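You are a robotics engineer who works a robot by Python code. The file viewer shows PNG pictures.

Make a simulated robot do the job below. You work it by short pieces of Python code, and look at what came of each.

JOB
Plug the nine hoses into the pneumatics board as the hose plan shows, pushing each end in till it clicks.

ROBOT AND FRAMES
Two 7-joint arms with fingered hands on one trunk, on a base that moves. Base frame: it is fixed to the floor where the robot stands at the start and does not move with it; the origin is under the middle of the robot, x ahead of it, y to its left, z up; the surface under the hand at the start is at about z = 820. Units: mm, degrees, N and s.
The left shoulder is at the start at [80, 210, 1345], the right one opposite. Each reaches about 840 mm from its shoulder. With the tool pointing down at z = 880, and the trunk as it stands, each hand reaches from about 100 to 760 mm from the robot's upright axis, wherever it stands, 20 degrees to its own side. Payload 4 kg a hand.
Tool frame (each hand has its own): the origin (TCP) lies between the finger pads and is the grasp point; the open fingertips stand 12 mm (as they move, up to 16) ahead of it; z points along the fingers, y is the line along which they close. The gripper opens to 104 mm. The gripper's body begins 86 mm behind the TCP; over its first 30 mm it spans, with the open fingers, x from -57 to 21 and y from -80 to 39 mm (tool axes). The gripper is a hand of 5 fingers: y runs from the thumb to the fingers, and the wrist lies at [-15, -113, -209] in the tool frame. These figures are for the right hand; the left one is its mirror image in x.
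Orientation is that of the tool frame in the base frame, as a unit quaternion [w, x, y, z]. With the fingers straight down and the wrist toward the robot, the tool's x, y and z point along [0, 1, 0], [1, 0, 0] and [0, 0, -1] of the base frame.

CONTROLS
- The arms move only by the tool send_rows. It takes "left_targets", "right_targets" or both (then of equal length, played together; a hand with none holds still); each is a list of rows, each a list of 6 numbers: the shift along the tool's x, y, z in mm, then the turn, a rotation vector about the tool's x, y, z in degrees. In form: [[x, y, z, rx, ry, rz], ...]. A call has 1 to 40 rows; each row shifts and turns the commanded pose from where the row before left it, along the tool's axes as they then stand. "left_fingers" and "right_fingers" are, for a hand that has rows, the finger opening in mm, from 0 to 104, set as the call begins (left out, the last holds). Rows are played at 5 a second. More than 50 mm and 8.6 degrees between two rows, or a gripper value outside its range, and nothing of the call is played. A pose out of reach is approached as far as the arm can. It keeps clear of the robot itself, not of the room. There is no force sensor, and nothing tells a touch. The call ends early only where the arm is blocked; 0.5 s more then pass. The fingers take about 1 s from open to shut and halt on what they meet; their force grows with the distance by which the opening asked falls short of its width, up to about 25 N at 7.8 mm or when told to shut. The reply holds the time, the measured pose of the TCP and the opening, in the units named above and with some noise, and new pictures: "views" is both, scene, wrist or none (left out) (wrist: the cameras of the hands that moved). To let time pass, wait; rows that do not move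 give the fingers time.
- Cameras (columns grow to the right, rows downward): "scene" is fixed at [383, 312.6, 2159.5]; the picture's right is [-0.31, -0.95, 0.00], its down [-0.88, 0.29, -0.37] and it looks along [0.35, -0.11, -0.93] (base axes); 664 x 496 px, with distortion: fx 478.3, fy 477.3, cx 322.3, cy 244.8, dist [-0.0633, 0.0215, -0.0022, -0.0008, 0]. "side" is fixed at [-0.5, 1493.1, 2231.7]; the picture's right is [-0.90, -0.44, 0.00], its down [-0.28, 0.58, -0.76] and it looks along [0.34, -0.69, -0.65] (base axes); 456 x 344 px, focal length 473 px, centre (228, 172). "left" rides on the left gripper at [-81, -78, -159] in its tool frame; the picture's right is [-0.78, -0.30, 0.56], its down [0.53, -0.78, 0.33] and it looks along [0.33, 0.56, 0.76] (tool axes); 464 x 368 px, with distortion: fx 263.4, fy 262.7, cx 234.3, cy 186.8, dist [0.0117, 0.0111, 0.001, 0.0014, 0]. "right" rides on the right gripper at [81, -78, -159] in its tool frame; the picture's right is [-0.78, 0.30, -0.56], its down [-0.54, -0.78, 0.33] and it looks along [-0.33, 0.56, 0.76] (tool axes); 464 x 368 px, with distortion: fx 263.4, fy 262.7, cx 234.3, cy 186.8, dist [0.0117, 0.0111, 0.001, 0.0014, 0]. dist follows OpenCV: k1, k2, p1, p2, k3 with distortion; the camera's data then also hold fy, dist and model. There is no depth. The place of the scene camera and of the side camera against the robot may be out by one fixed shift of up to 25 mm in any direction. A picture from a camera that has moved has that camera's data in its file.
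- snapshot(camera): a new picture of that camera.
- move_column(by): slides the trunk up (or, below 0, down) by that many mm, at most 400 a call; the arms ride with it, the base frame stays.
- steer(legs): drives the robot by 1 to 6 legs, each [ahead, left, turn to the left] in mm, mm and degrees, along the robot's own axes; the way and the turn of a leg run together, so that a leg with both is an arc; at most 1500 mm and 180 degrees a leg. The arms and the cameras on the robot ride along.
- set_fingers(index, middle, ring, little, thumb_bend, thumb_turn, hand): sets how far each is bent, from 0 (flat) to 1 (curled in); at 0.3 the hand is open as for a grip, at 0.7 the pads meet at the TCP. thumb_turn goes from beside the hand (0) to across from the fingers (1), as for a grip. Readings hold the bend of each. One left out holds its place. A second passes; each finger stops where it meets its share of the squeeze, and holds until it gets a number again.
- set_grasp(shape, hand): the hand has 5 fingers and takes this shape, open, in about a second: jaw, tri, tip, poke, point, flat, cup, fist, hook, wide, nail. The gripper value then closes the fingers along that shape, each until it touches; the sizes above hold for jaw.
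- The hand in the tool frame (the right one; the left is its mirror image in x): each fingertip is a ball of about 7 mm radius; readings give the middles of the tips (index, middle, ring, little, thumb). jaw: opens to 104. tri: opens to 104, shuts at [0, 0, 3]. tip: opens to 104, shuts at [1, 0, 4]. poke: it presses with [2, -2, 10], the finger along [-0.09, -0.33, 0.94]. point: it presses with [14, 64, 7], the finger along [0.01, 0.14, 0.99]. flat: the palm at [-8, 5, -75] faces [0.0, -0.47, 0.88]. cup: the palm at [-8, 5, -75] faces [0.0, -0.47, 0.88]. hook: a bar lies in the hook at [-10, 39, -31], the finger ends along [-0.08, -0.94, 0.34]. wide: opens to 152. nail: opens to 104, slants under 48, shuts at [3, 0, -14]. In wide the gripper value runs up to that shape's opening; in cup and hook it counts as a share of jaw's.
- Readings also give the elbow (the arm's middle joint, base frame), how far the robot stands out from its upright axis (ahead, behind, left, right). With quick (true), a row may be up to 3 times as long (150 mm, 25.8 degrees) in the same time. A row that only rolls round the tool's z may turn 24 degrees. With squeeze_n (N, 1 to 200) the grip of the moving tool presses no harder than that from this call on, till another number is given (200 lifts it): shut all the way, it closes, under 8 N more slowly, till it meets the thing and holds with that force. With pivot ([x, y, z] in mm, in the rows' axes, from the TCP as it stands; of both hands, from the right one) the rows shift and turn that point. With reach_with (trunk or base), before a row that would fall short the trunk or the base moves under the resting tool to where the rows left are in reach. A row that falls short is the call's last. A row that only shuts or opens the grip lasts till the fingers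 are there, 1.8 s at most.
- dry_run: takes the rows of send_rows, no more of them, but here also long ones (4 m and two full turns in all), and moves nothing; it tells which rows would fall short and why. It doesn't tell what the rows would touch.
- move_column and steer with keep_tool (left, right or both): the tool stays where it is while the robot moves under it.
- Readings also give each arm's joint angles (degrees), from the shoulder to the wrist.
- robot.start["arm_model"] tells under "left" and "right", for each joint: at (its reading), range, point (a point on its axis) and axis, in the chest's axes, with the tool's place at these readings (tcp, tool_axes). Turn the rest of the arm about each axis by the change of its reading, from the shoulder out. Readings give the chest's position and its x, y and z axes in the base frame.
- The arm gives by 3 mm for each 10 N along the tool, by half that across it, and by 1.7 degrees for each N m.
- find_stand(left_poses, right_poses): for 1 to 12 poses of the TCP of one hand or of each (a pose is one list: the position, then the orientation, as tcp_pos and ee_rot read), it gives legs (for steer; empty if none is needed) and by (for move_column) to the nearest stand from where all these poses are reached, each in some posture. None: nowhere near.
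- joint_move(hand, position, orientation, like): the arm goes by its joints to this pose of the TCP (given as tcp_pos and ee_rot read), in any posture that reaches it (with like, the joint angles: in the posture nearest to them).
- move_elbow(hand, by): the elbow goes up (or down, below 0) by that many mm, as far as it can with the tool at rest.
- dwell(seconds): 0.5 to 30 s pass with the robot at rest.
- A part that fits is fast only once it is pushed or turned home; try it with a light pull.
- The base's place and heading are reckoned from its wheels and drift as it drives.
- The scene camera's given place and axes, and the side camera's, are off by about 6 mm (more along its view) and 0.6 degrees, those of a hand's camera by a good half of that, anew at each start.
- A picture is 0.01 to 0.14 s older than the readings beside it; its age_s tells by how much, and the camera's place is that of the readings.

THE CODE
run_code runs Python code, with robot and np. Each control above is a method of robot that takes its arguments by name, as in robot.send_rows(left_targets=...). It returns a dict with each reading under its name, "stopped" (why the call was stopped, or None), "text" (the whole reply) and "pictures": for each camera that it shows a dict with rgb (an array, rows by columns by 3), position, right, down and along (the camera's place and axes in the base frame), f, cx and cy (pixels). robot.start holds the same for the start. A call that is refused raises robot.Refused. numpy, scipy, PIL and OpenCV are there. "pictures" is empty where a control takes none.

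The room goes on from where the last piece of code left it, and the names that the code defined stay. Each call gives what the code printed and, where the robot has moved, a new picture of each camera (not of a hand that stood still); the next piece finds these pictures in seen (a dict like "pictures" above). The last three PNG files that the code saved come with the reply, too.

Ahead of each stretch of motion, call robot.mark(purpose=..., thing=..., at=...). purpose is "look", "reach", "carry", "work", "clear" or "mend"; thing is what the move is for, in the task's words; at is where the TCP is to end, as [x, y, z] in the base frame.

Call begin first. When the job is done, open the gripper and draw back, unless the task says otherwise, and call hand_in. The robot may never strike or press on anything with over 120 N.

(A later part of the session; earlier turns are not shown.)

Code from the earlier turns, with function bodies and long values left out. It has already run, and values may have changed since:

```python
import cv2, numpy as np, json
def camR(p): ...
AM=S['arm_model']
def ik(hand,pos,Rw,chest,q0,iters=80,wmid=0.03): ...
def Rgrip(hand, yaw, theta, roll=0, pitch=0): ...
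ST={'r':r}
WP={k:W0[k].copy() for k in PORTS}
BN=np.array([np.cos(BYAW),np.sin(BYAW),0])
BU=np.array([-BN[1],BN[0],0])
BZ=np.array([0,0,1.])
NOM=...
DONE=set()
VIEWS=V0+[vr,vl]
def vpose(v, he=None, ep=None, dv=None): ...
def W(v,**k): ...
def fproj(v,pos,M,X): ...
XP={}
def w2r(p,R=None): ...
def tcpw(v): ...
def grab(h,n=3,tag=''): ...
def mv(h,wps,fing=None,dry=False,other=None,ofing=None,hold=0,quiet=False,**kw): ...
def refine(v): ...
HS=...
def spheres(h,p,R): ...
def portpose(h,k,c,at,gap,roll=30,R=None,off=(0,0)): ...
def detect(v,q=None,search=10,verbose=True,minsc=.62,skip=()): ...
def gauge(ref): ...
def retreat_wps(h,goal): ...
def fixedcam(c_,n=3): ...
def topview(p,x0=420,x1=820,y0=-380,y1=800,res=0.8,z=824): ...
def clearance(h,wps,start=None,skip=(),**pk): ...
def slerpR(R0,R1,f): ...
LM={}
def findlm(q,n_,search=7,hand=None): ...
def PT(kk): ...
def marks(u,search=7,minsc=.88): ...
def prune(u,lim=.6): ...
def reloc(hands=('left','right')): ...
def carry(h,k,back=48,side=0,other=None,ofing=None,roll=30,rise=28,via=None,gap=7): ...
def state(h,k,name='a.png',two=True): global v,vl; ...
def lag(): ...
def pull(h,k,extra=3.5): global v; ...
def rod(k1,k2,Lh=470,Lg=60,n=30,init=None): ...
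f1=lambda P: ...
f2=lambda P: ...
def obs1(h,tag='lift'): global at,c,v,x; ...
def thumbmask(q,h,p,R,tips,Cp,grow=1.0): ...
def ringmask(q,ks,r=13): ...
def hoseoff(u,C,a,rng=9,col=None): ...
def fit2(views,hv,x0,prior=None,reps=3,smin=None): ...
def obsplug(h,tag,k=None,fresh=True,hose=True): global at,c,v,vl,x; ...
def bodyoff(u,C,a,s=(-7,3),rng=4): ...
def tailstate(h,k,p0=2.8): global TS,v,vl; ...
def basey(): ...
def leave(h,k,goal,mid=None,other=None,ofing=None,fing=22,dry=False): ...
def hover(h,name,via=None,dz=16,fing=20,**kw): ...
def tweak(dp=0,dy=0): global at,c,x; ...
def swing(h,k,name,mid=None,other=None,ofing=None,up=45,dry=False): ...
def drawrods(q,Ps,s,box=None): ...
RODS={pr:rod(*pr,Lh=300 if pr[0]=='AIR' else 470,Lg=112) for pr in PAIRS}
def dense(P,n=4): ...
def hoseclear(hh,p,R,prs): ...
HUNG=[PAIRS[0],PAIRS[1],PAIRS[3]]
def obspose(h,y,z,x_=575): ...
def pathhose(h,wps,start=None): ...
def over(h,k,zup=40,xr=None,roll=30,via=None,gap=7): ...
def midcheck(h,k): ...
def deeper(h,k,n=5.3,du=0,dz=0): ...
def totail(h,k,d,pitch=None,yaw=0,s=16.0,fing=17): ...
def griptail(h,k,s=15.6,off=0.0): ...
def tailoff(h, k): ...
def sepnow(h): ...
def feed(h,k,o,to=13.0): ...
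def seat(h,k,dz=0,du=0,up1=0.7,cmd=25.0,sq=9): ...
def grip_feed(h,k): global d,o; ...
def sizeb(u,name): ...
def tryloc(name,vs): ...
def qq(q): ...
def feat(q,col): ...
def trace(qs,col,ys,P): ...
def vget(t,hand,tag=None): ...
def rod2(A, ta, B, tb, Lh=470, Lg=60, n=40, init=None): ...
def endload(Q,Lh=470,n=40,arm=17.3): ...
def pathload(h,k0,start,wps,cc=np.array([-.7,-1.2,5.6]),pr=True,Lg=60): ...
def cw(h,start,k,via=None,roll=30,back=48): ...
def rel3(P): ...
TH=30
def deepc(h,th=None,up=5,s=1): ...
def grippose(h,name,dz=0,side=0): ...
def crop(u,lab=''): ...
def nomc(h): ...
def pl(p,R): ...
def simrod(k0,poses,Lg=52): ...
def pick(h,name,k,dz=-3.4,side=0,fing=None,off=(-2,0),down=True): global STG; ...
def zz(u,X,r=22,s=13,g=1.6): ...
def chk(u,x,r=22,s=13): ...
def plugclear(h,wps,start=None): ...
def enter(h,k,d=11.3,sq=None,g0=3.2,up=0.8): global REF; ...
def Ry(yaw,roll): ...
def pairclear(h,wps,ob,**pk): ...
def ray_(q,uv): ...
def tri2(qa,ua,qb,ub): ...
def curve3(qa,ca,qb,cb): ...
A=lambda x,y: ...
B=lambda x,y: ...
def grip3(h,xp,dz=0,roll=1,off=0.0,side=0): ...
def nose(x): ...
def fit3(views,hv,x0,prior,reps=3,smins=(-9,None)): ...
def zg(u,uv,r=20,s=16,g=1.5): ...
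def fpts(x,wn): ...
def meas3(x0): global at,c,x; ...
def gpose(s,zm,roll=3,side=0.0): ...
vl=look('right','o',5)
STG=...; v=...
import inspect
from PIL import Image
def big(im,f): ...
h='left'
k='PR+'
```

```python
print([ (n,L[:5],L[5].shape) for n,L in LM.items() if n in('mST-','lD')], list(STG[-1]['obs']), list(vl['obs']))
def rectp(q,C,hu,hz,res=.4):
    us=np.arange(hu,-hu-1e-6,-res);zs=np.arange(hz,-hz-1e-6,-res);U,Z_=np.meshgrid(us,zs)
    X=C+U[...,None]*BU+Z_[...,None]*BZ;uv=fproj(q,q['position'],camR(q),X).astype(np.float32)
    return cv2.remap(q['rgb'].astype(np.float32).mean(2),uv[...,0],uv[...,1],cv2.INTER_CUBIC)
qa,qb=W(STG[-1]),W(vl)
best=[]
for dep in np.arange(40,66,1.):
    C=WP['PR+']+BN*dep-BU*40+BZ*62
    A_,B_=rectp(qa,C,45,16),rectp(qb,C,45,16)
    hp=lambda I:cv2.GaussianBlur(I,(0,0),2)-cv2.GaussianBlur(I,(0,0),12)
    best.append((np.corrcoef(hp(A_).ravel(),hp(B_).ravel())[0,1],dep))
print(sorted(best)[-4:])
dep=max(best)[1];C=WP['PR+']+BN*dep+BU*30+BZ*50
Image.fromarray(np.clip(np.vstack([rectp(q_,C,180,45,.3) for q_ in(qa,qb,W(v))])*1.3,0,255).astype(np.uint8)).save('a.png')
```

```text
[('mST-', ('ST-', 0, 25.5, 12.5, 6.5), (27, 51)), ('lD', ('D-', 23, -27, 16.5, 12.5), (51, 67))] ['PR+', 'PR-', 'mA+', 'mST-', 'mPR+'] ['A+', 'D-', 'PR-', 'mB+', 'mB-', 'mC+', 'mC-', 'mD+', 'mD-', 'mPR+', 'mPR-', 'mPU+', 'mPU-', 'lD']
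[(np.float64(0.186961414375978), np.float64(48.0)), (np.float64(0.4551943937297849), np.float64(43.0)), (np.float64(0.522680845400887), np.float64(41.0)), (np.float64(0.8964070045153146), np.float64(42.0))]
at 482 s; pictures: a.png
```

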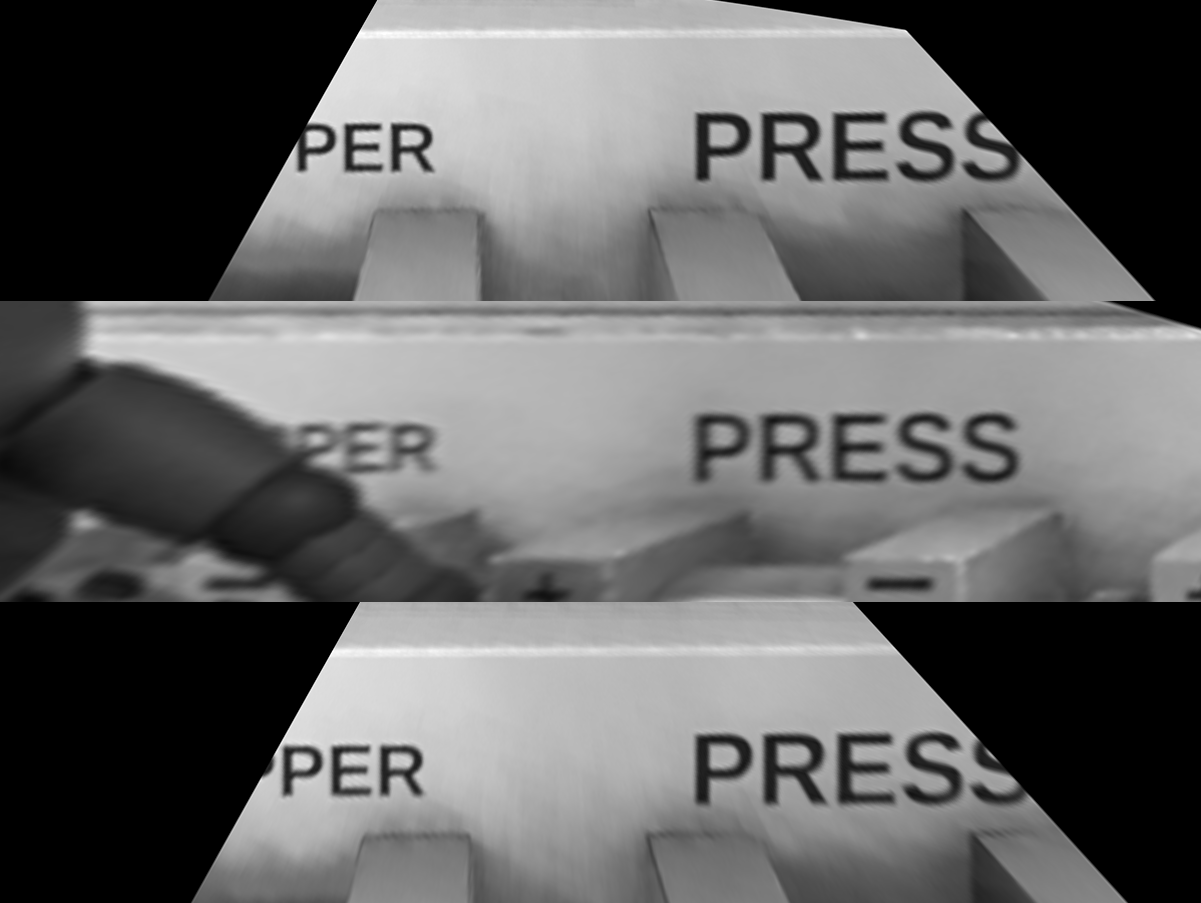

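```python
best=[]
for dep in np.arange(41,43.1,.2):
    C=WP['PR+']+BN*dep-BU*40+BZ*52
    A_,B_=rectp(qa,C,40,14),rectp(qb,C,40,14);best.append((np.corrcoef(hp(A_).ravel(),hp(B_).ravel())[0,1],dep))
dep=max(best)[1];print(max(best));PLD=dep
C=WP['PR+']+BN*dep+BU*30+BZ*50
for n_,u_,hu,hz in[('tP',-36.5,11,13),('tR',-57,10.5,13),('tE',-78,10.5,13),('tsR',56,10,10.5),('tsE',71.5,8,10.5)]:
    XP[n_]=C+BU*u_+BZ*1;LM[n_]=('PR+',0,0,hu,hz,rectp(qa,XP[n_],hu,hz,.5).astype(np.float32))
d=state(h,k);print(list(v['obs']),v['dv'].round(2),v['res']);o=tailoff(h,k)
```

```text
(np.float64(0.971174471670887), np.float64(42.000000000000014))
PR+ depth 9.5 | tips behind centre -4.0 left 2.2 up 1.3 sep 23.7 tilt x1e4: 4  side -3 [207.6, -97.2, 1343.7]
  hose line score 0.50 -> tail up 2.6 (pitch -3.7) slope 0.04
['tP', 'tR', 'tE', 'tsR', 'tsE'] [ 2.52 -2.32  1.2   0.04 -0.05 -0.04] 0.1491662484145877
  tail off axis: left 1.6 up 1.7 (scores 0.30 0.50)
at 482 s; pictures: a.png
```

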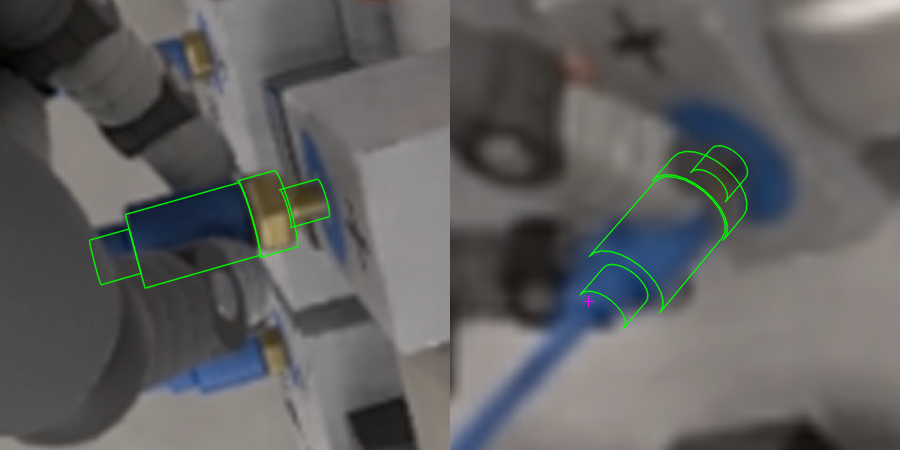

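```python
d=totail(h,k,d,None,-1)
```

```text
PR+ depth 9.2 yaw 0.9 pitch 1.5 (scores 0.60 0.50) | tips behind 15.1 left 0.0 up 0.4 -> off pinch plane 0.3 sep 32.3 | vs axis left -0.6 up -0.7 tilt x1e4: 0  side 0 [206.8, -98.0, 1345.8]
at 485 s; pictures: scene, left, side, a.png
```

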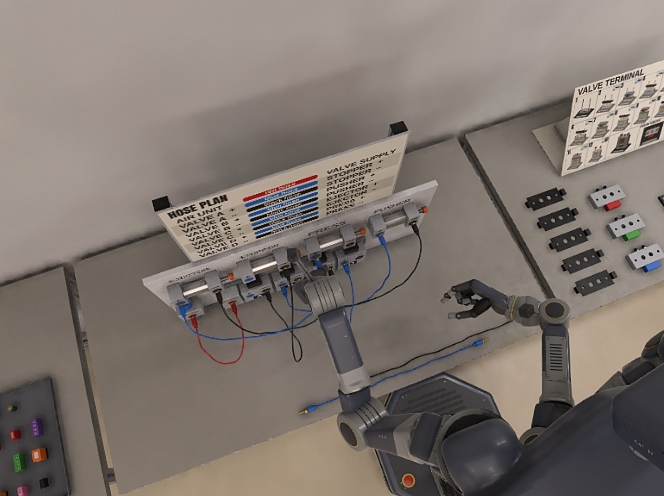

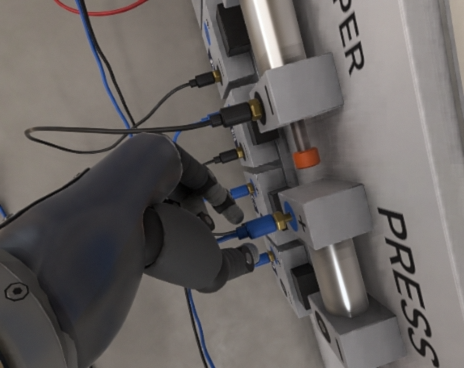

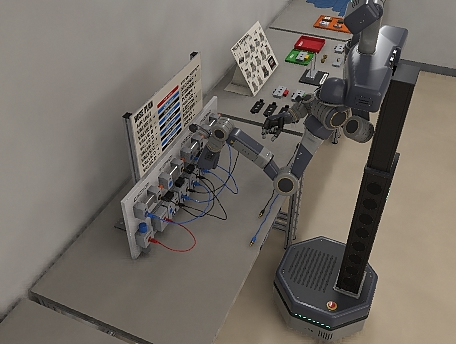

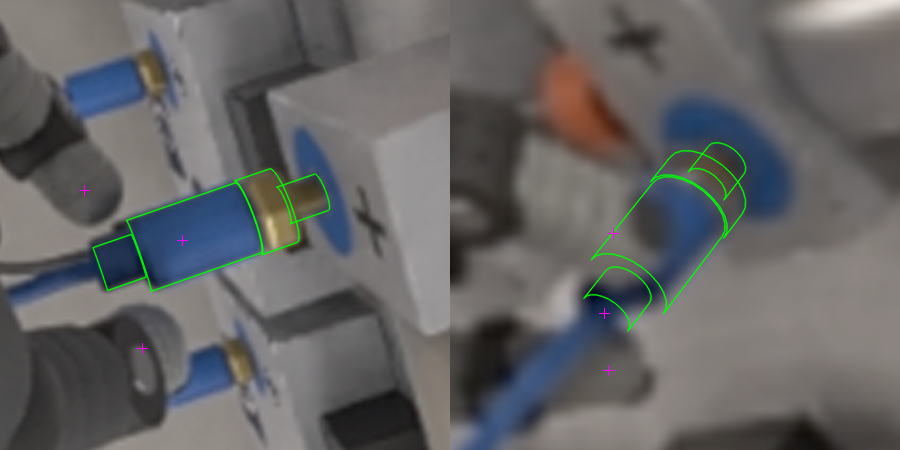

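```python
ok=grip_feed(h,k)
```

```text
fix [-0.5 -0.1 -0.3]
left t 486.3 pos [ 760.   194.5 1037.7] w 2.4 tips [-1.4, 10.4, 4.9] [-0.2, -10.3, 3.0] q [ 47.  34. -39.  93.  24. -95. 109.] el [ 386.  227. 1086.]
[0.66, 0.96, 0.98, 0.99, 0.68, 1.0]
PR+ depth 9.3 | tips behind centre 15.0 left -0.4 up -0.2 sep 20.8 tilt x1e4: 3  side -1 [206.5, -97.9, 1345.8]
  hose line score 0.50 -> tail up -0.6 (pitch 0.8) slope -0.12
  tail off axis: left -0.3 up -0.4 (scores 0.59 0.50)
use [-0.4 -1.2]
2 rows err [-4.  3.  1.] [ 0.04  0.47 -0.15]
PR+ depth 9.7 | tips behind centre 15.4 left 2.0 up 0.7 sep 19.0 tilt x1e4: 12  side -2 [206.7, -98.1, 1344.5]
  hose line score 0.50 -> tail up 1.2 (pitch -1.7) slope -0.18
  tail off axis: left 1.4 up 0.4 (scores 0.58 0.50)
at 487 s; pictures: scene, left, side, a.png
```

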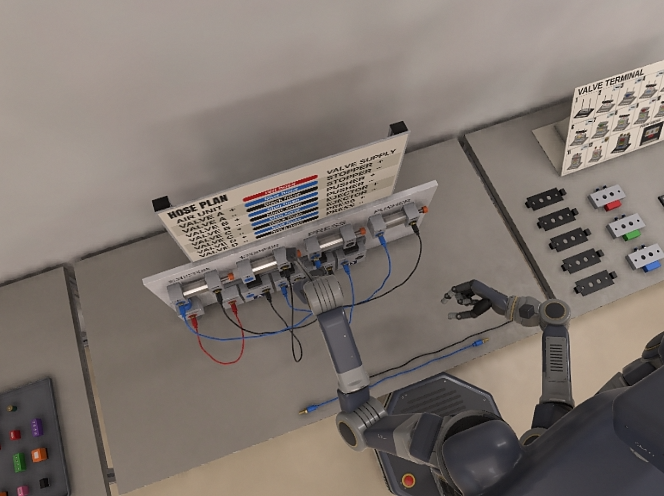

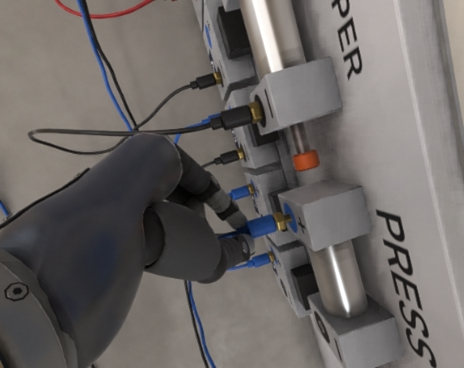

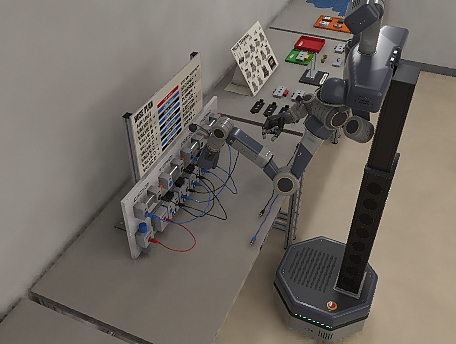

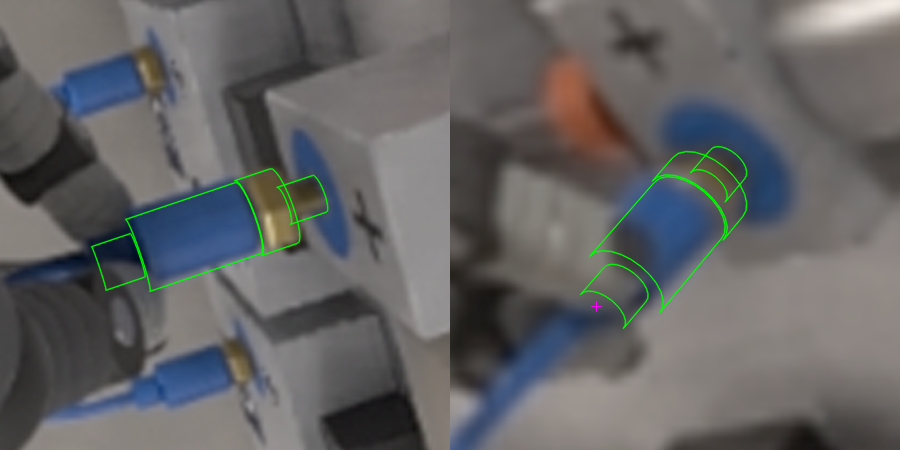

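```python
d=seat(h,k,-0.4,-2.0,up1=0.6);o=tailoff(h,k)
```

```text
push 12.5 lateral [ 0.1 -2.  -0.4]
FEW LANDMARKS left []
PR+ depth 11.3 | tips behind centre 13.7 left 3.5 up -1.5 sep 17.9 tilt x1e4: 36  side -3 [203.2, -98.4, 1345.2]
  hose line score 0.50 -> tail up -0.0 (pitch 0.0) slope -0.12
  tail off axis: left 5.2 up -1.4 (scores 0.54 0.50)
at 489 s; pictures: scene, left, side, a.png
```

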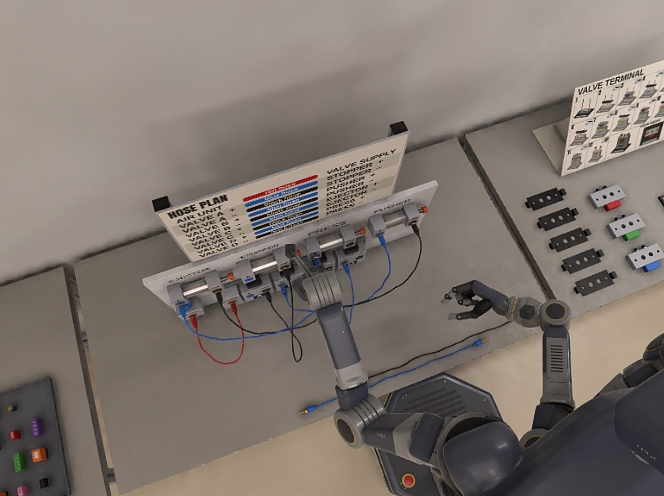

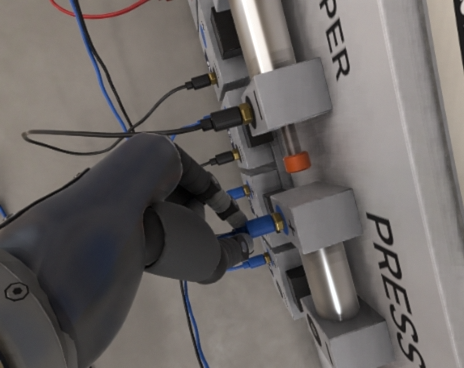

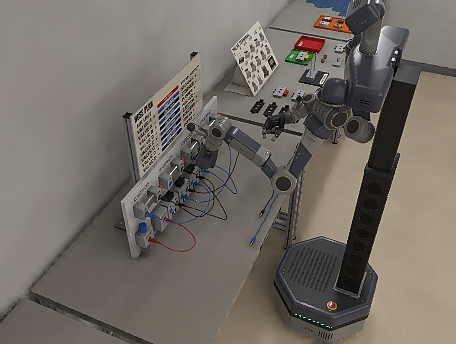

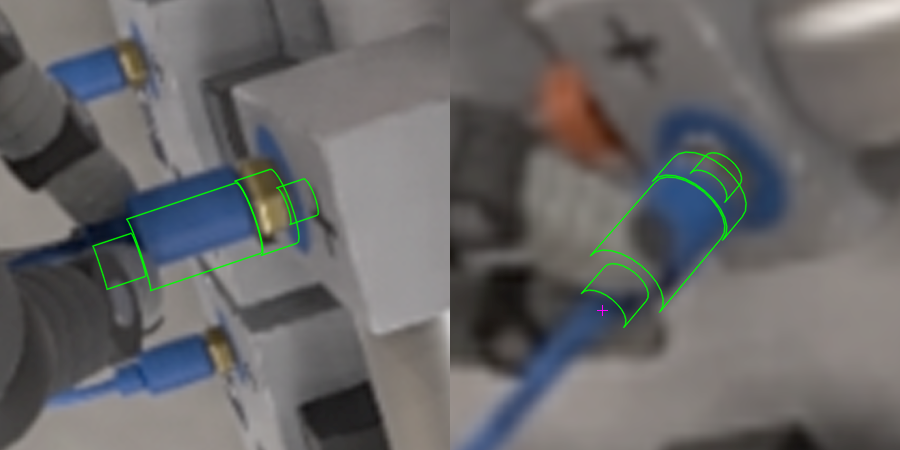

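```python
def look(h,tag,n=2,search=8,verbose=False):
    u=grab(h,n,tag);u['obs']=marks(u,8);prune(u,1.0)
    if len(u['obs'])<3:
        u['dv']=np.zeros(6);m2=marks(u,15,.92)
        if len(m2)>len(u['obs']): u['obs']=m2
        prune(u,1.0)
    m=marks(u,3) if u['obs'] else {};detect(u,W(u),search=4 if m else search,verbose=verbose,minsc=.78);u['obs'].update(m);prune(u);VIEWS.append(u)
    if len(u['obs'])<2: print('FEW LANDMARKS',h,list(u['obs']))
    return u
d=state(h,k);print(list(v['obs']),v['dv'].round(2),v.get('res'));o=tailoff(h,k)
```

```text
PR+ depth 15.8 | tips behind centre 13.8 left 0.8 up -0.7 sep 17.9 tilt x1e4: 36  side -3 [203.2, -98.4, 1345.2]
  hose line score 0.50 -> tail up -0.5 (pitch 0.8) slope -0.16
['PR-', 'mST-', 'mPR+', 'tP', 'tR', 'tE', 'tsR', 'tsE'] [ 4.31 -3.14  0.97  0.11 -0.02  0.01] 0.2768615294630763
  tail off axis: left 0.6 up -0.7 (scores 0.58 0.50)
at 489 s; pictures: a.png
```

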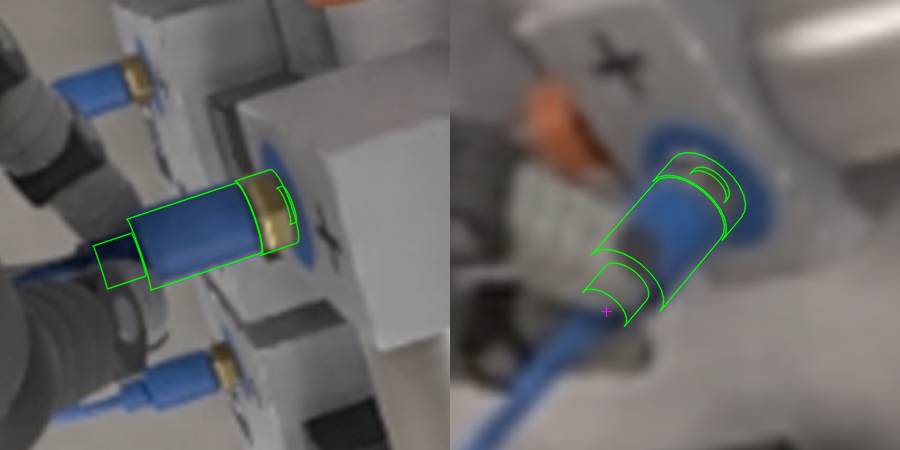

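```python
d=pull(h,k,3);print(DONE)
```

```text
4 rows err [ 9.4 -0.2 -0. ] [ 0.18 -0.81 -0.07]
after pull PR+ 15.7 8 tilt x1e4: -14  side -2 [210.0, -98.3, 1345.2]
{'PU+', 'B+', 'EJ+', 'PR+', 'AIR', 'PU-', 'C-', 'SUP', 'EJ-', 'ST-', 'B-', 'C+', 'A-', 'D+'}
at 490 s; pictures: scene, right, left, side, a.png
```

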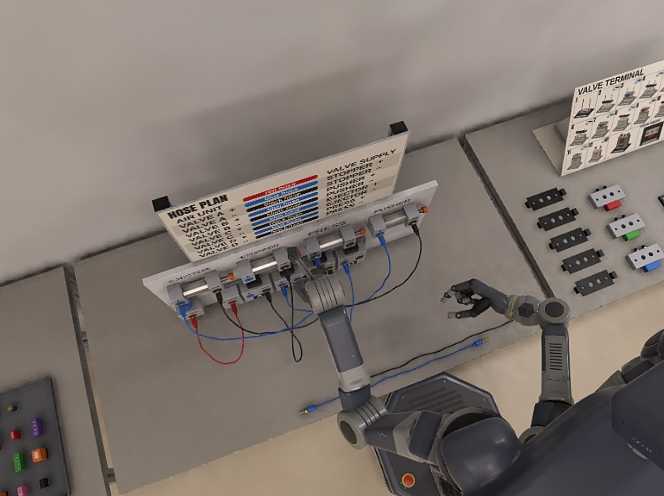

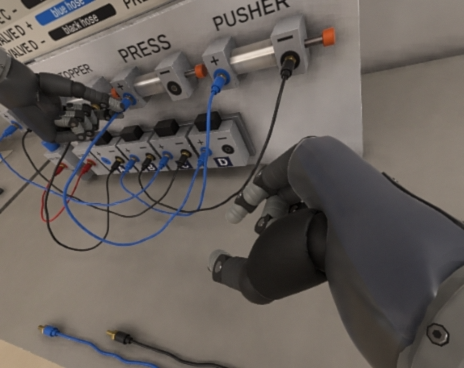

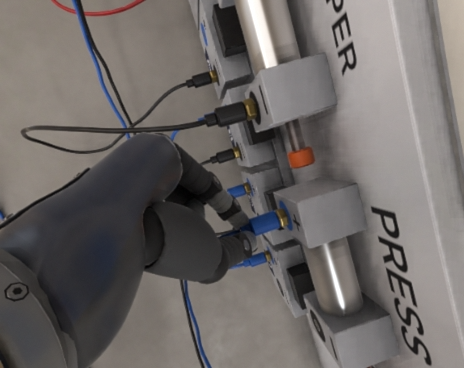

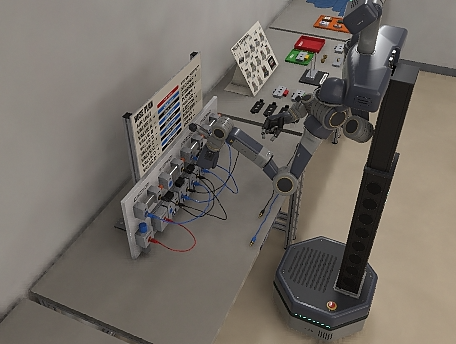

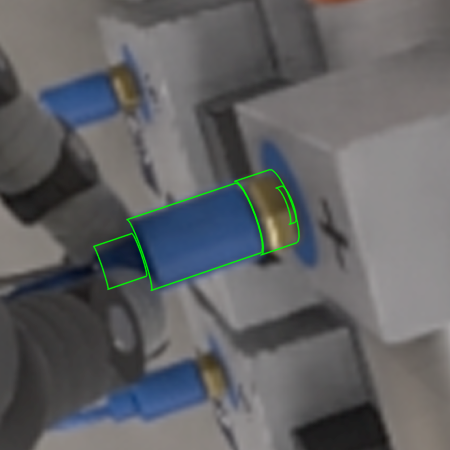

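```python
HUNG.append(('D+','PR+'))
for pr in RODS:
    P=RODS[pr];print(pr,'xmin',P[P[:,0].argmin()].round(),'zmin',P[P[:,2].argmin()].round())
qs=fixedcam('scene');qd=fixedcam('side')
cols=[(255,255,0),(0,255,0),(255,0,255),(0,255,255),(255,128,0),(255,255,255),(255,0,0)]
Ps=[(RODS[pr],cols[i]) for i,pr in enumerate(HUNG)]
Image.fromarray(drawrods(qs,Ps,4,(140,220,520,430))).save('a.png')
Image.fromarray(drawrods(W(vl),Ps,3)).save('b.png')
```

```text
('B+', 'PU+') xmin [685. 137. 871.] zmin [687. 188. 863.]
('B-', 'PU-') xmin [672. 108. 890.] zmin [680. 170. 883.]
('C+', 'EJ+') xmin [668. 409. 908.] zmin [680. 318. 889.]
('C-', 'EJ-') xmin [654. 347. 892.] zmin [665. 272. 874.]
('A+', 'ST+') xmin [583. 369. 910.] zmin [635. 392. 850.]
('A-', 'ST-') xmin [585. 331. 877.] zmin [615. 339. 847.]
('D+', 'PR+') xmin [613. 221. 884.] zmin [640. 165. 846.]
('D-', 'PR-') xmin [599. 135. 903.] zmin [649.  95. 849.]
('AIR', 'SUP') xmin [643. 508. 874.] zmin [643. 508. 874.]
at 490 s; pictures: a.png, b.png
```

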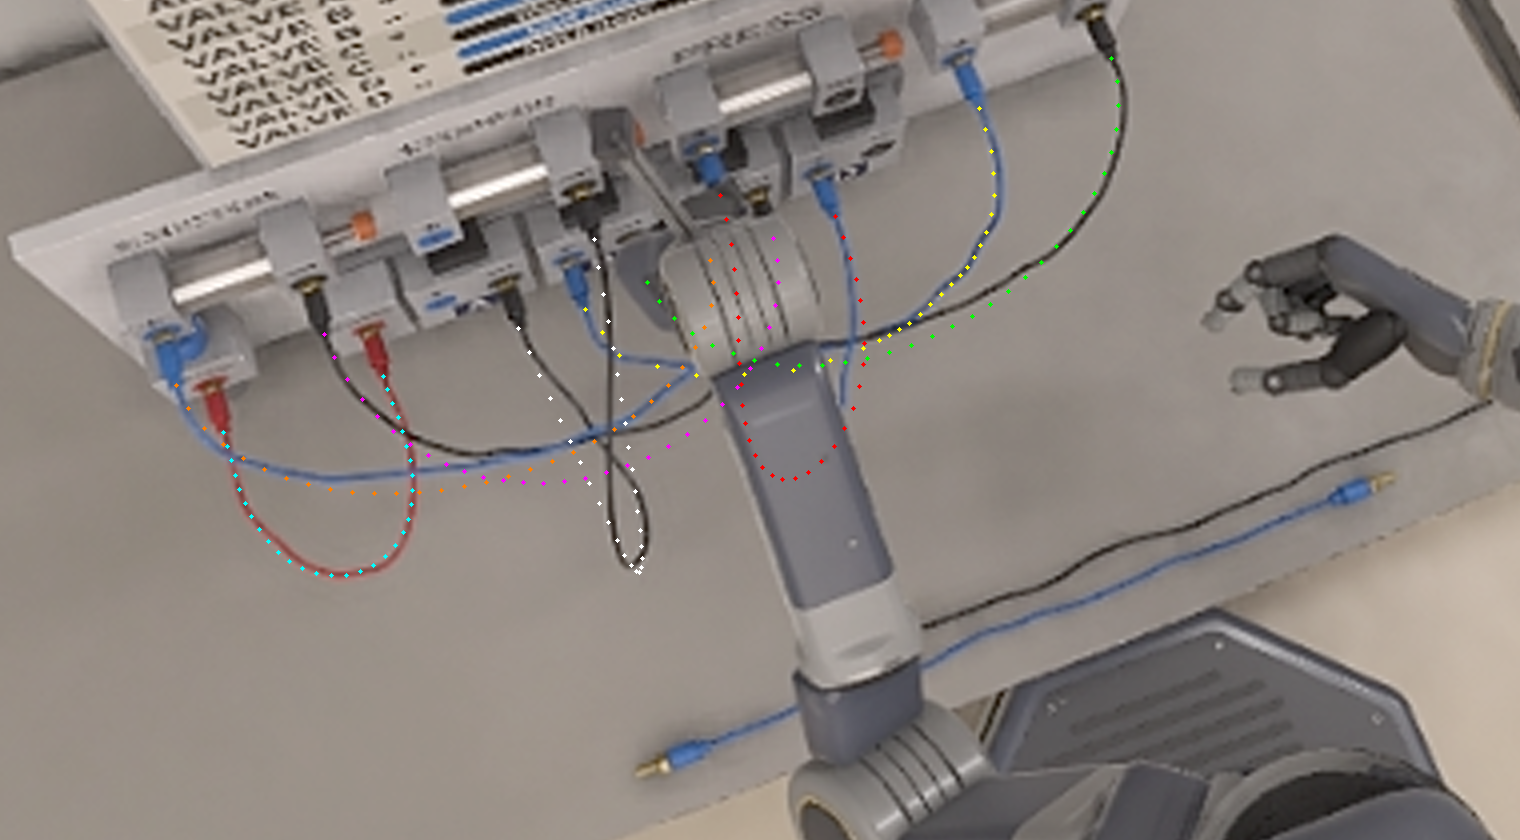

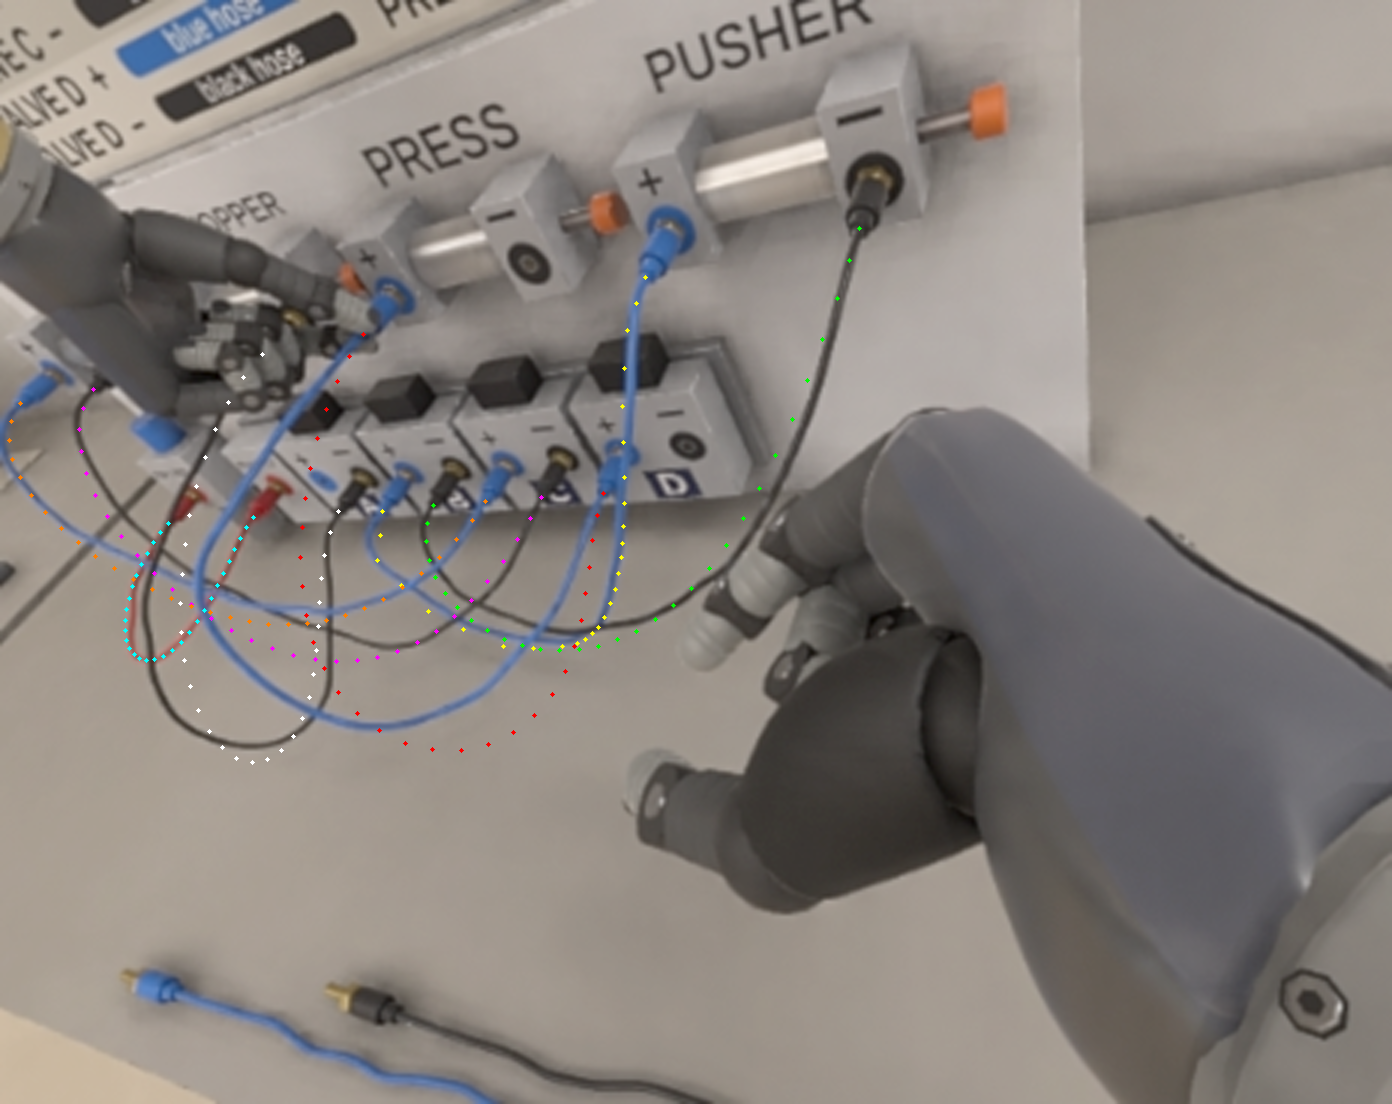

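```python
r=ST['r'];print(r['chest position'],r['robot x, y, heading'],basey(),[kk for kk in r if 'joint' in kk],AM['right']['range'])
qR=np.array(r[[kk for kk in r if 'joint' in kk and 'right' in kk][0]]);qL=np.array(r[[kk for kk in r if 'joint' in kk and 'left' in kk][0]]);print(qR,qL)
ch0=np.array(r['chest position'])-np.r_[r['robot x, y, heading'][:2],0]
cR,aR=nomc('right')
for bx in (160,200):
  for b in (260,300,340,380):
    ch=ch0+[bx,b,0];q=qR.copy();out=[]
    for lab,(p,R) in [('hover',(grippose('right','L8',60))),('pick',grippose('right','L8',0)),('mid',(np.array([600,120,930.]),Rgrip('right',35,TH,12))),('port',portpose('right','D-',cR,aR,5,roll=18))]:
        q,e1,e2,el=ik('right',p,R,ch,q);out.append('%s %s e%.0f'%(lab,q.round().astype(int),e1+e2))
    print(bx,b,' | '.join(out[1:]))
for roll in (0,10,18,26,34,42):
    p,R=portpose('right','D-',cR,aR,-5,roll=roll);X,rad=spheres('right',p,R)
    print(roll,hoseclear('right',p,R,HUNG),'table',(X[:,2]-rad-820).min().round(), 'D+ plug',(np.linalg.norm((X-WP['D+'])+np.outer(np.clip(-(X-WP['D+'])@BN,0,36),BN),axis=1)-rad-6.5).min().round())
print(HS)
```

```text
[210.0, -98.3, 1345.2] [207.4, -102.8, -0.9] [ 219.60122915 -100.92950319    0.        ] ['left_joint angles', 'right_joint angles', "left joints allow a turn about the tool's z of"] [[-107.0, 107.0], [-66.0, 124.0], [-147.0, 147.0], [2.0, 147.0], [-164.0, 164.0], [-115.0, 115.0], [-172.0, 172.0]]
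[ 73.2 -52.1 -46.3 117.8  31.1 -76.3 -26.8] [ 46.8  33.5 -38.5  93.1  24.1 -94.8 108.6]
160 260 pick [  4 -25  -4  97  37 -40 -12] e0 | mid [ 30 -11 -39 108 -21 -65  77] e0 | port [-18  27  11  67 -30 -72 113] e0
160 300 pick [  7 -24   3  97  44 -46 -22] e0 | mid [ 28 -11 -28 109 -14 -64  68] e0 | port [-13  26  11  69 -27 -71 107] e0
160 340 pick [  8 -23  11  96  49 -53 -30] e0 | mid [ 23 -10 -16 109  -6 -63  60] e0 | port [-10  26  15  69 -26 -68 100] e0
160 380 pick [  7 -20  19  93  52 -60 -35] e0 | mid [ 17  -8  -2 108   1 -63  52] e0 | port [ -9  27  23  69 -26 -65  92] e0
200 260 pick [ -1 -33  -2 101  40 -35 -14] e0 | mid [ 31 -22 -36 114 -23 -61  72] e0 | port [-13  19   1  77 -26 -76 115] e0
200 300 pick [  5 -32   5 100  48 -44 -27] e0 | mid [ 29 -21 -26 115 -14 -60  63] e0 | port [ -6  18   0  79 -24 -74 110] e0
200 340 pick [  8 -30  12  99  53 -52 -34] e0 | mid [ 27 -19 -15 115  -5 -60  55] e0 | port [ -2  18   3  79 -22 -72 103] e0
200 380 pick [  7 -27  21  97  57 -58 -39] e0 | mid [ 22 -17  -3 114   3 -61  48] e0 | port [ -2  18  11  79 -21 -69  95] e0
0 [(-16, 'B+', 9), (23, 'D+', 4), (29, 'B-', 9)] table 81.0 D+ plug 18.0
10 [(-14, 'B+', 9), (21, 'B-', 9), (24, 'D+', 4)] table 79.0 D+ plug 19.0
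18 [(-7, 'B+', 8), (14, 'B-', 9), (25, 'D+', 4)] table 77.0 D+ plug 20.0
26 [(-14, 'B+', 8), (8, 'B-', 9), (26, 'D+', 4)] table 75.0 D+ plug 22.0
34 [(-15, 'B+', 8), (4, 'B-', 9), (28, 'D+', 4)] table 74.0 D+ plug 23.0
42 [(-9, 'B+', 8), (3, 'B-', 9), (30, 'D+', 4)] table 72.0 D+ plug 25.0
[[   1.   11.    4.    7.]
 [   2.   13.  -16.    9.]
 [   4.   22.  -40.   10.]
 [   8.   28.  -80.   14.]
 [   1.  -14.    3.    8.]
 [   1.  -16.  -20.   11.]
 [   2.  -25.  -55.   15.]
 [   0.  -10. -100.   24.]
 [ -35.  -10. -100.   24.]
 [ -35.   20.  -80.   20.]
 [ -10.   25.  -28.    9.]
 [ -27.   25.  -32.    9.]
 [ -43.   20.  -42.    9.]
 [ -27.    2.  -30.    9.]
 [ -43.    0.  -42.    9.]
 [ -15.  -70. -150.   45.]
 [ -15. -113. -209.   55.]
 [  84.  -84. -168.   28.]]
at 490 s; pictures: none, as the robot has not moved
```

```python
for roll in (12,18,24):
    p,R=portpose('right','D-',cR,aR,-5,roll=roll);P=RODS[('B+','PU+')];T=(P-p)@R
    print(roll,[tuple(t) for t in T[24:36:1].round().astype(int).tolist()])
print(RODS[('B+','PU+')][20:].round().tolist())
p,R=portpose('right','D-',cR,aR,5,roll=18);X,rad=spheres('right',p,R)
def camof(hh,p,R): return p+R@NOM[hh][0]
def vis(cam,T,X,rad):
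    d=T-cam;L=np.linalg.norm(d);d=d/L;s=np.clip((X-cam)@d,0,L);return (np.linalg.norm(X-cam-np.outer(s,d),axis=1)-rad)
tail=WP['D-']-BN*60
for x_ in (500,540,575):
  for y_ in (330,380,430):
    for z_ in (930,960,1000):
        po,Ro=obspose('left',y_,z_,x_);cam=camof('left',po,Ro);e=vis(cam,tail,X,rad);Y,r2=spheres('left',po,Ro)
        print(x_,y_,z_,'vis %.0f(%d)'%(e.min(),e.argmin()),'hose',hoseclear('left',po,Ro,HUNG)[0],'hands %.0f'%(np.linalg.norm(X[:,None]-Y[None],axis=2)-rad[:,None]-r2[None]).min(),'dist %.0f elev %.0f'%(np.linalg.norm(cam-tail),np.degrees(np.arcsin((cam-tail)[2]/np.linalg.norm(cam-tail)))))
print([(u['t'],u['hand'],u['tag'],tcpw(u)[0].round()) for u in VIEWS if 400<u['t']<440 and u['hand']=='left'][::4])
```

```text
12 [(-81, -188, 30), (-66, -212, 32), (-49, -219, 37), (-31, -225, 43)]
18 [(-90, -181, 47), (-77, -205, 50), (-60, -212, 57), (-43, -219, 63)]
24 [(-100, -172, 62), (-88, -196, 69), (-71, -203, 75), (-54, -211, 82)]
[[685.0, 161.0, 866.0], [687.0, 188.0, 863.0], [694.0, 221.0, 868.0], [702.0, 254.0, 874.0], [714.0, 278.0, 885.0], [726.0, 300.0, 895.0], [744.0, 307.0, 901.0], [762.0, 313.0, 906.0]]
500 330 930 vis 15(13) hose (67, 'A-', 10) hands 238 dist 504 elev 21
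500 330 960 vis 15(13) hose (80, 'A-', 10) hands 220 dist 515 elev 24
500 330 1000 vis 14(13) hose (99, 'A-', 11) hands 201 dist 533 elev 28
500 380 930 vis 16(13) hose (86, 'A-', 0) hands 272 dist 539 elev 19
500 380 960 vis 15(5) hose (97, 'A-', 0) hands 257 dist 549 elev 22
500 380 1000 vis 15(5) hose (116, 'A-', 0) hands 240 dist 566 elev 26
500 430 930 vis 16(5) hose (119, 'A-', 0) hands 311 dist 576 elev 18
500 430 960 vis 15(5) hose (128, 'A-', 0) hands 297 dist 586 elev 21
500 430 1000 vis 15(5) hose (144, 'A-', 0) hands 282 dist 601 elev 24
540 330 930 vis 15(13) hose (35, 'A-', 0) hands 222 dist 479 elev 22
540 330 960 vis 15(5) hose (49, 'A-', 0) hands 203 dist 491 elev 25
540 330 1000 vis 14(5) hose (72, 'A-', 0) hands 183 dist 509 elev 29
540 380 930 vis 16(5) hose (58, 'A-', 0) hands 258 dist 515 elev 20
540 380 960 vis 15(5) hose (69, 'A-', 0) hands 242 dist 526 elev 23
540 380 1000 vis 14(5) hose (89, 'A-', 0) hands 224 dist 543 elev 27
540 430 930 vis 16(5) hose (84, 'AIR', 12) hands 298 dist 554 elev 19
540 430 960 vis 15(5) hose (98, 'C+', 11) hands 284 dist 564 elev 21
540 430 1000 vis 14(5) hose (108, 'C+', 11) hands 268 dist 580 elev 25
575 330 930 vis 15(5) hose (3, 'A-', 0) hands 212 dist 459 elev 23
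575 330 960 vis 14(5) hose (20, 'A-', 0) hands 193 dist 471 elev 26
575 330 1000 vis 14(5) hose (46, 'A-', 0) hands 171 dist 490 elev 30
575 380 930 vis 15(5) hose (44, 'A-', 0) hands 249 dist 497 elev 21
575 380 960 vis 15(5) hose (53, 'A-', 0) hands 233 dist 508 elev 24
575 380 1000 vis 14(5) hose (70, 'A-', 0) hands 215 dist 526 elev 28
575 430 930 vis 15(5) hose (55, 'AIR', 12) hands 290 dist 537 elev 19
575 430 960 vis 15(5) hose (63, 'C+', 11) hands 276 dist 547 elev 22
575 430 1000 vis 14(5) hose (76, 'C+', 9) hands 260 dist 563 elev 26
[(403.9, 'left', 'reloc', array([ 599.,  661., 1029.])), (410.5, 'left', 'o', array([ 574.,  562., 1029.])), (415.8, 'left', 'o', array([ 574.,  562., 1029.])), (424.3, 'left', 'o', array([571., 398., 960.])), (436.0, 'left', 'o', array([571., 398., 960.]))]
at 490 s; pictures: none, as the robot has not moved
```

```python
h='left'
goal=obspose('left',-40,1065,570)
wps=retreat_wps(h,goal);wps.insert(2,(np.array([650,150,1095.]),slerpR(wps[1][1],goal[1],.42)))
ob=[obspose('right',-215,1010,535)]
pathhose(h,wps);clearance(h,wps,skip=('PR+',));pairclear(h,wps,ob);d_=mv(h,wps,dry=True,other=ob)
Image.fromarray(topview(W(vl),430,620,80,400,.3)).save('a.png')
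```

```text
left hose clearance along path [7, 28, 36, 46, 59, 77, 88, 98, 110, 121, 126, 130, 128, 128, 130, 127]
clear: board (31.3, 0, 4) table 207 other hand 19 plugs (30.3, 'ST-', 0, 2)
hands apart [294, 311, 315, 309, 299, 287, 276, 266, 255, 244, 230, 216, 200, 183, 169, 162]
16 rows: every row is in reach
at 490 s; pictures: scene, side, a.png
```

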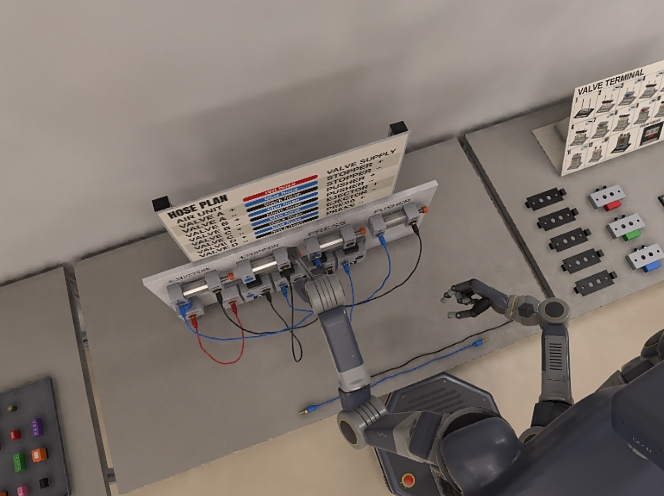

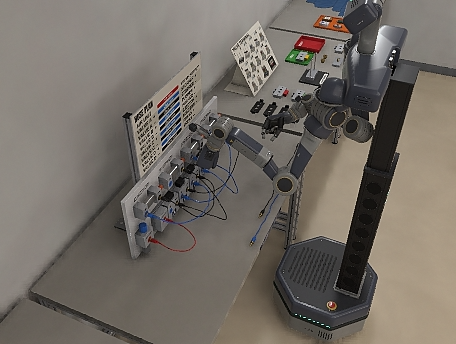

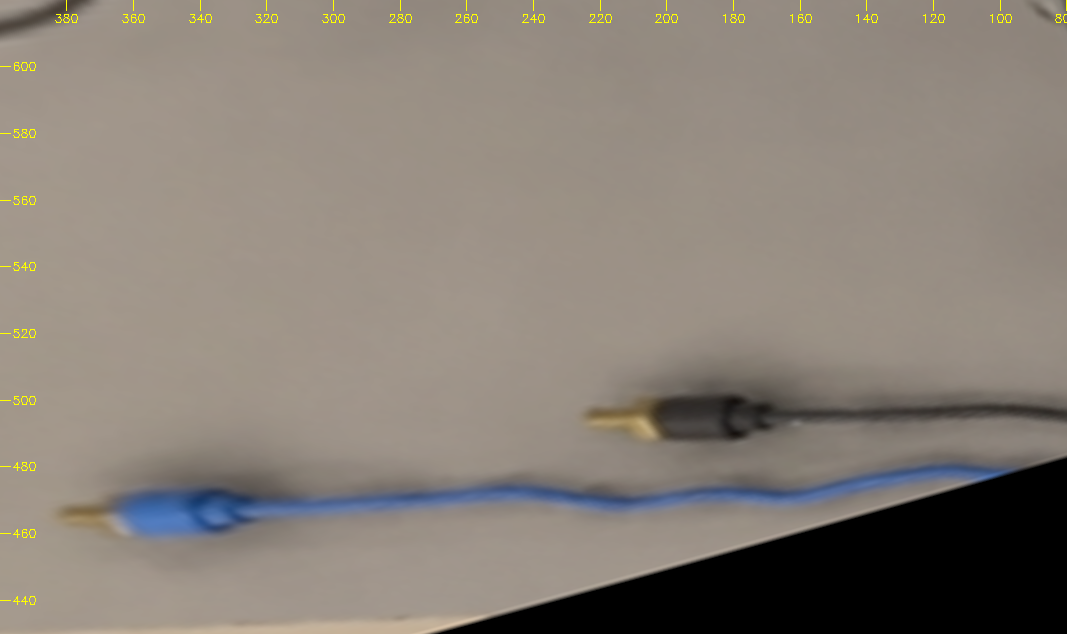

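```python
robot.mark(purpose='clear',thing='hose end in PRESS +',at=[float(t) for t in w2r(goal[0])])
mv(h,wps,fing=22,other=ob,ofing=22)
ul=look('left','after',3);ur=look('right','after',3);qs=fixedcam('scene');qd=fixedcam('side')
Ps=[(RODS[pr],cols[i]) for i,pr in enumerate(HUNG)]
Image.fromarray(drawrods(qs,Ps,4,(140,220,520,430))).save('a.png')
Image.fromarray(drawrods(qd,Ps,6,(120,100,300,270))).save('b.png')
Image.fromarray(drawrods(W(ur),Ps,3)).save('c.png')
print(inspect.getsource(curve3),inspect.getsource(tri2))
```

```text
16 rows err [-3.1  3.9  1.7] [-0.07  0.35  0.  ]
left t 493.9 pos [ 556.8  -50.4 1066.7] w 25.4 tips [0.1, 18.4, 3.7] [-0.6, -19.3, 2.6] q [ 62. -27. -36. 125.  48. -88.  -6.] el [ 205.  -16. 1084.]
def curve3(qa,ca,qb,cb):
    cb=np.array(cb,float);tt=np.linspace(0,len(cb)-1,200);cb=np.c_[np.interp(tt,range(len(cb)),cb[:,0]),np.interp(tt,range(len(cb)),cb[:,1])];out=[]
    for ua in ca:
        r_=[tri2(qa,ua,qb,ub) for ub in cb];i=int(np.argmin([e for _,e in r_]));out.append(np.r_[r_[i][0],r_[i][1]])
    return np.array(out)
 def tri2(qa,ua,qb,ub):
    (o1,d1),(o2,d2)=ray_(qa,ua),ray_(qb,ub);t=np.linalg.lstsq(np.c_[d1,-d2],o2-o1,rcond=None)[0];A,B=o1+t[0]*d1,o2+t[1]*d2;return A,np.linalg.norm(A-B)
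at 494 s; pictures: scene, right, left, side, a.png, b.png, c.png
```

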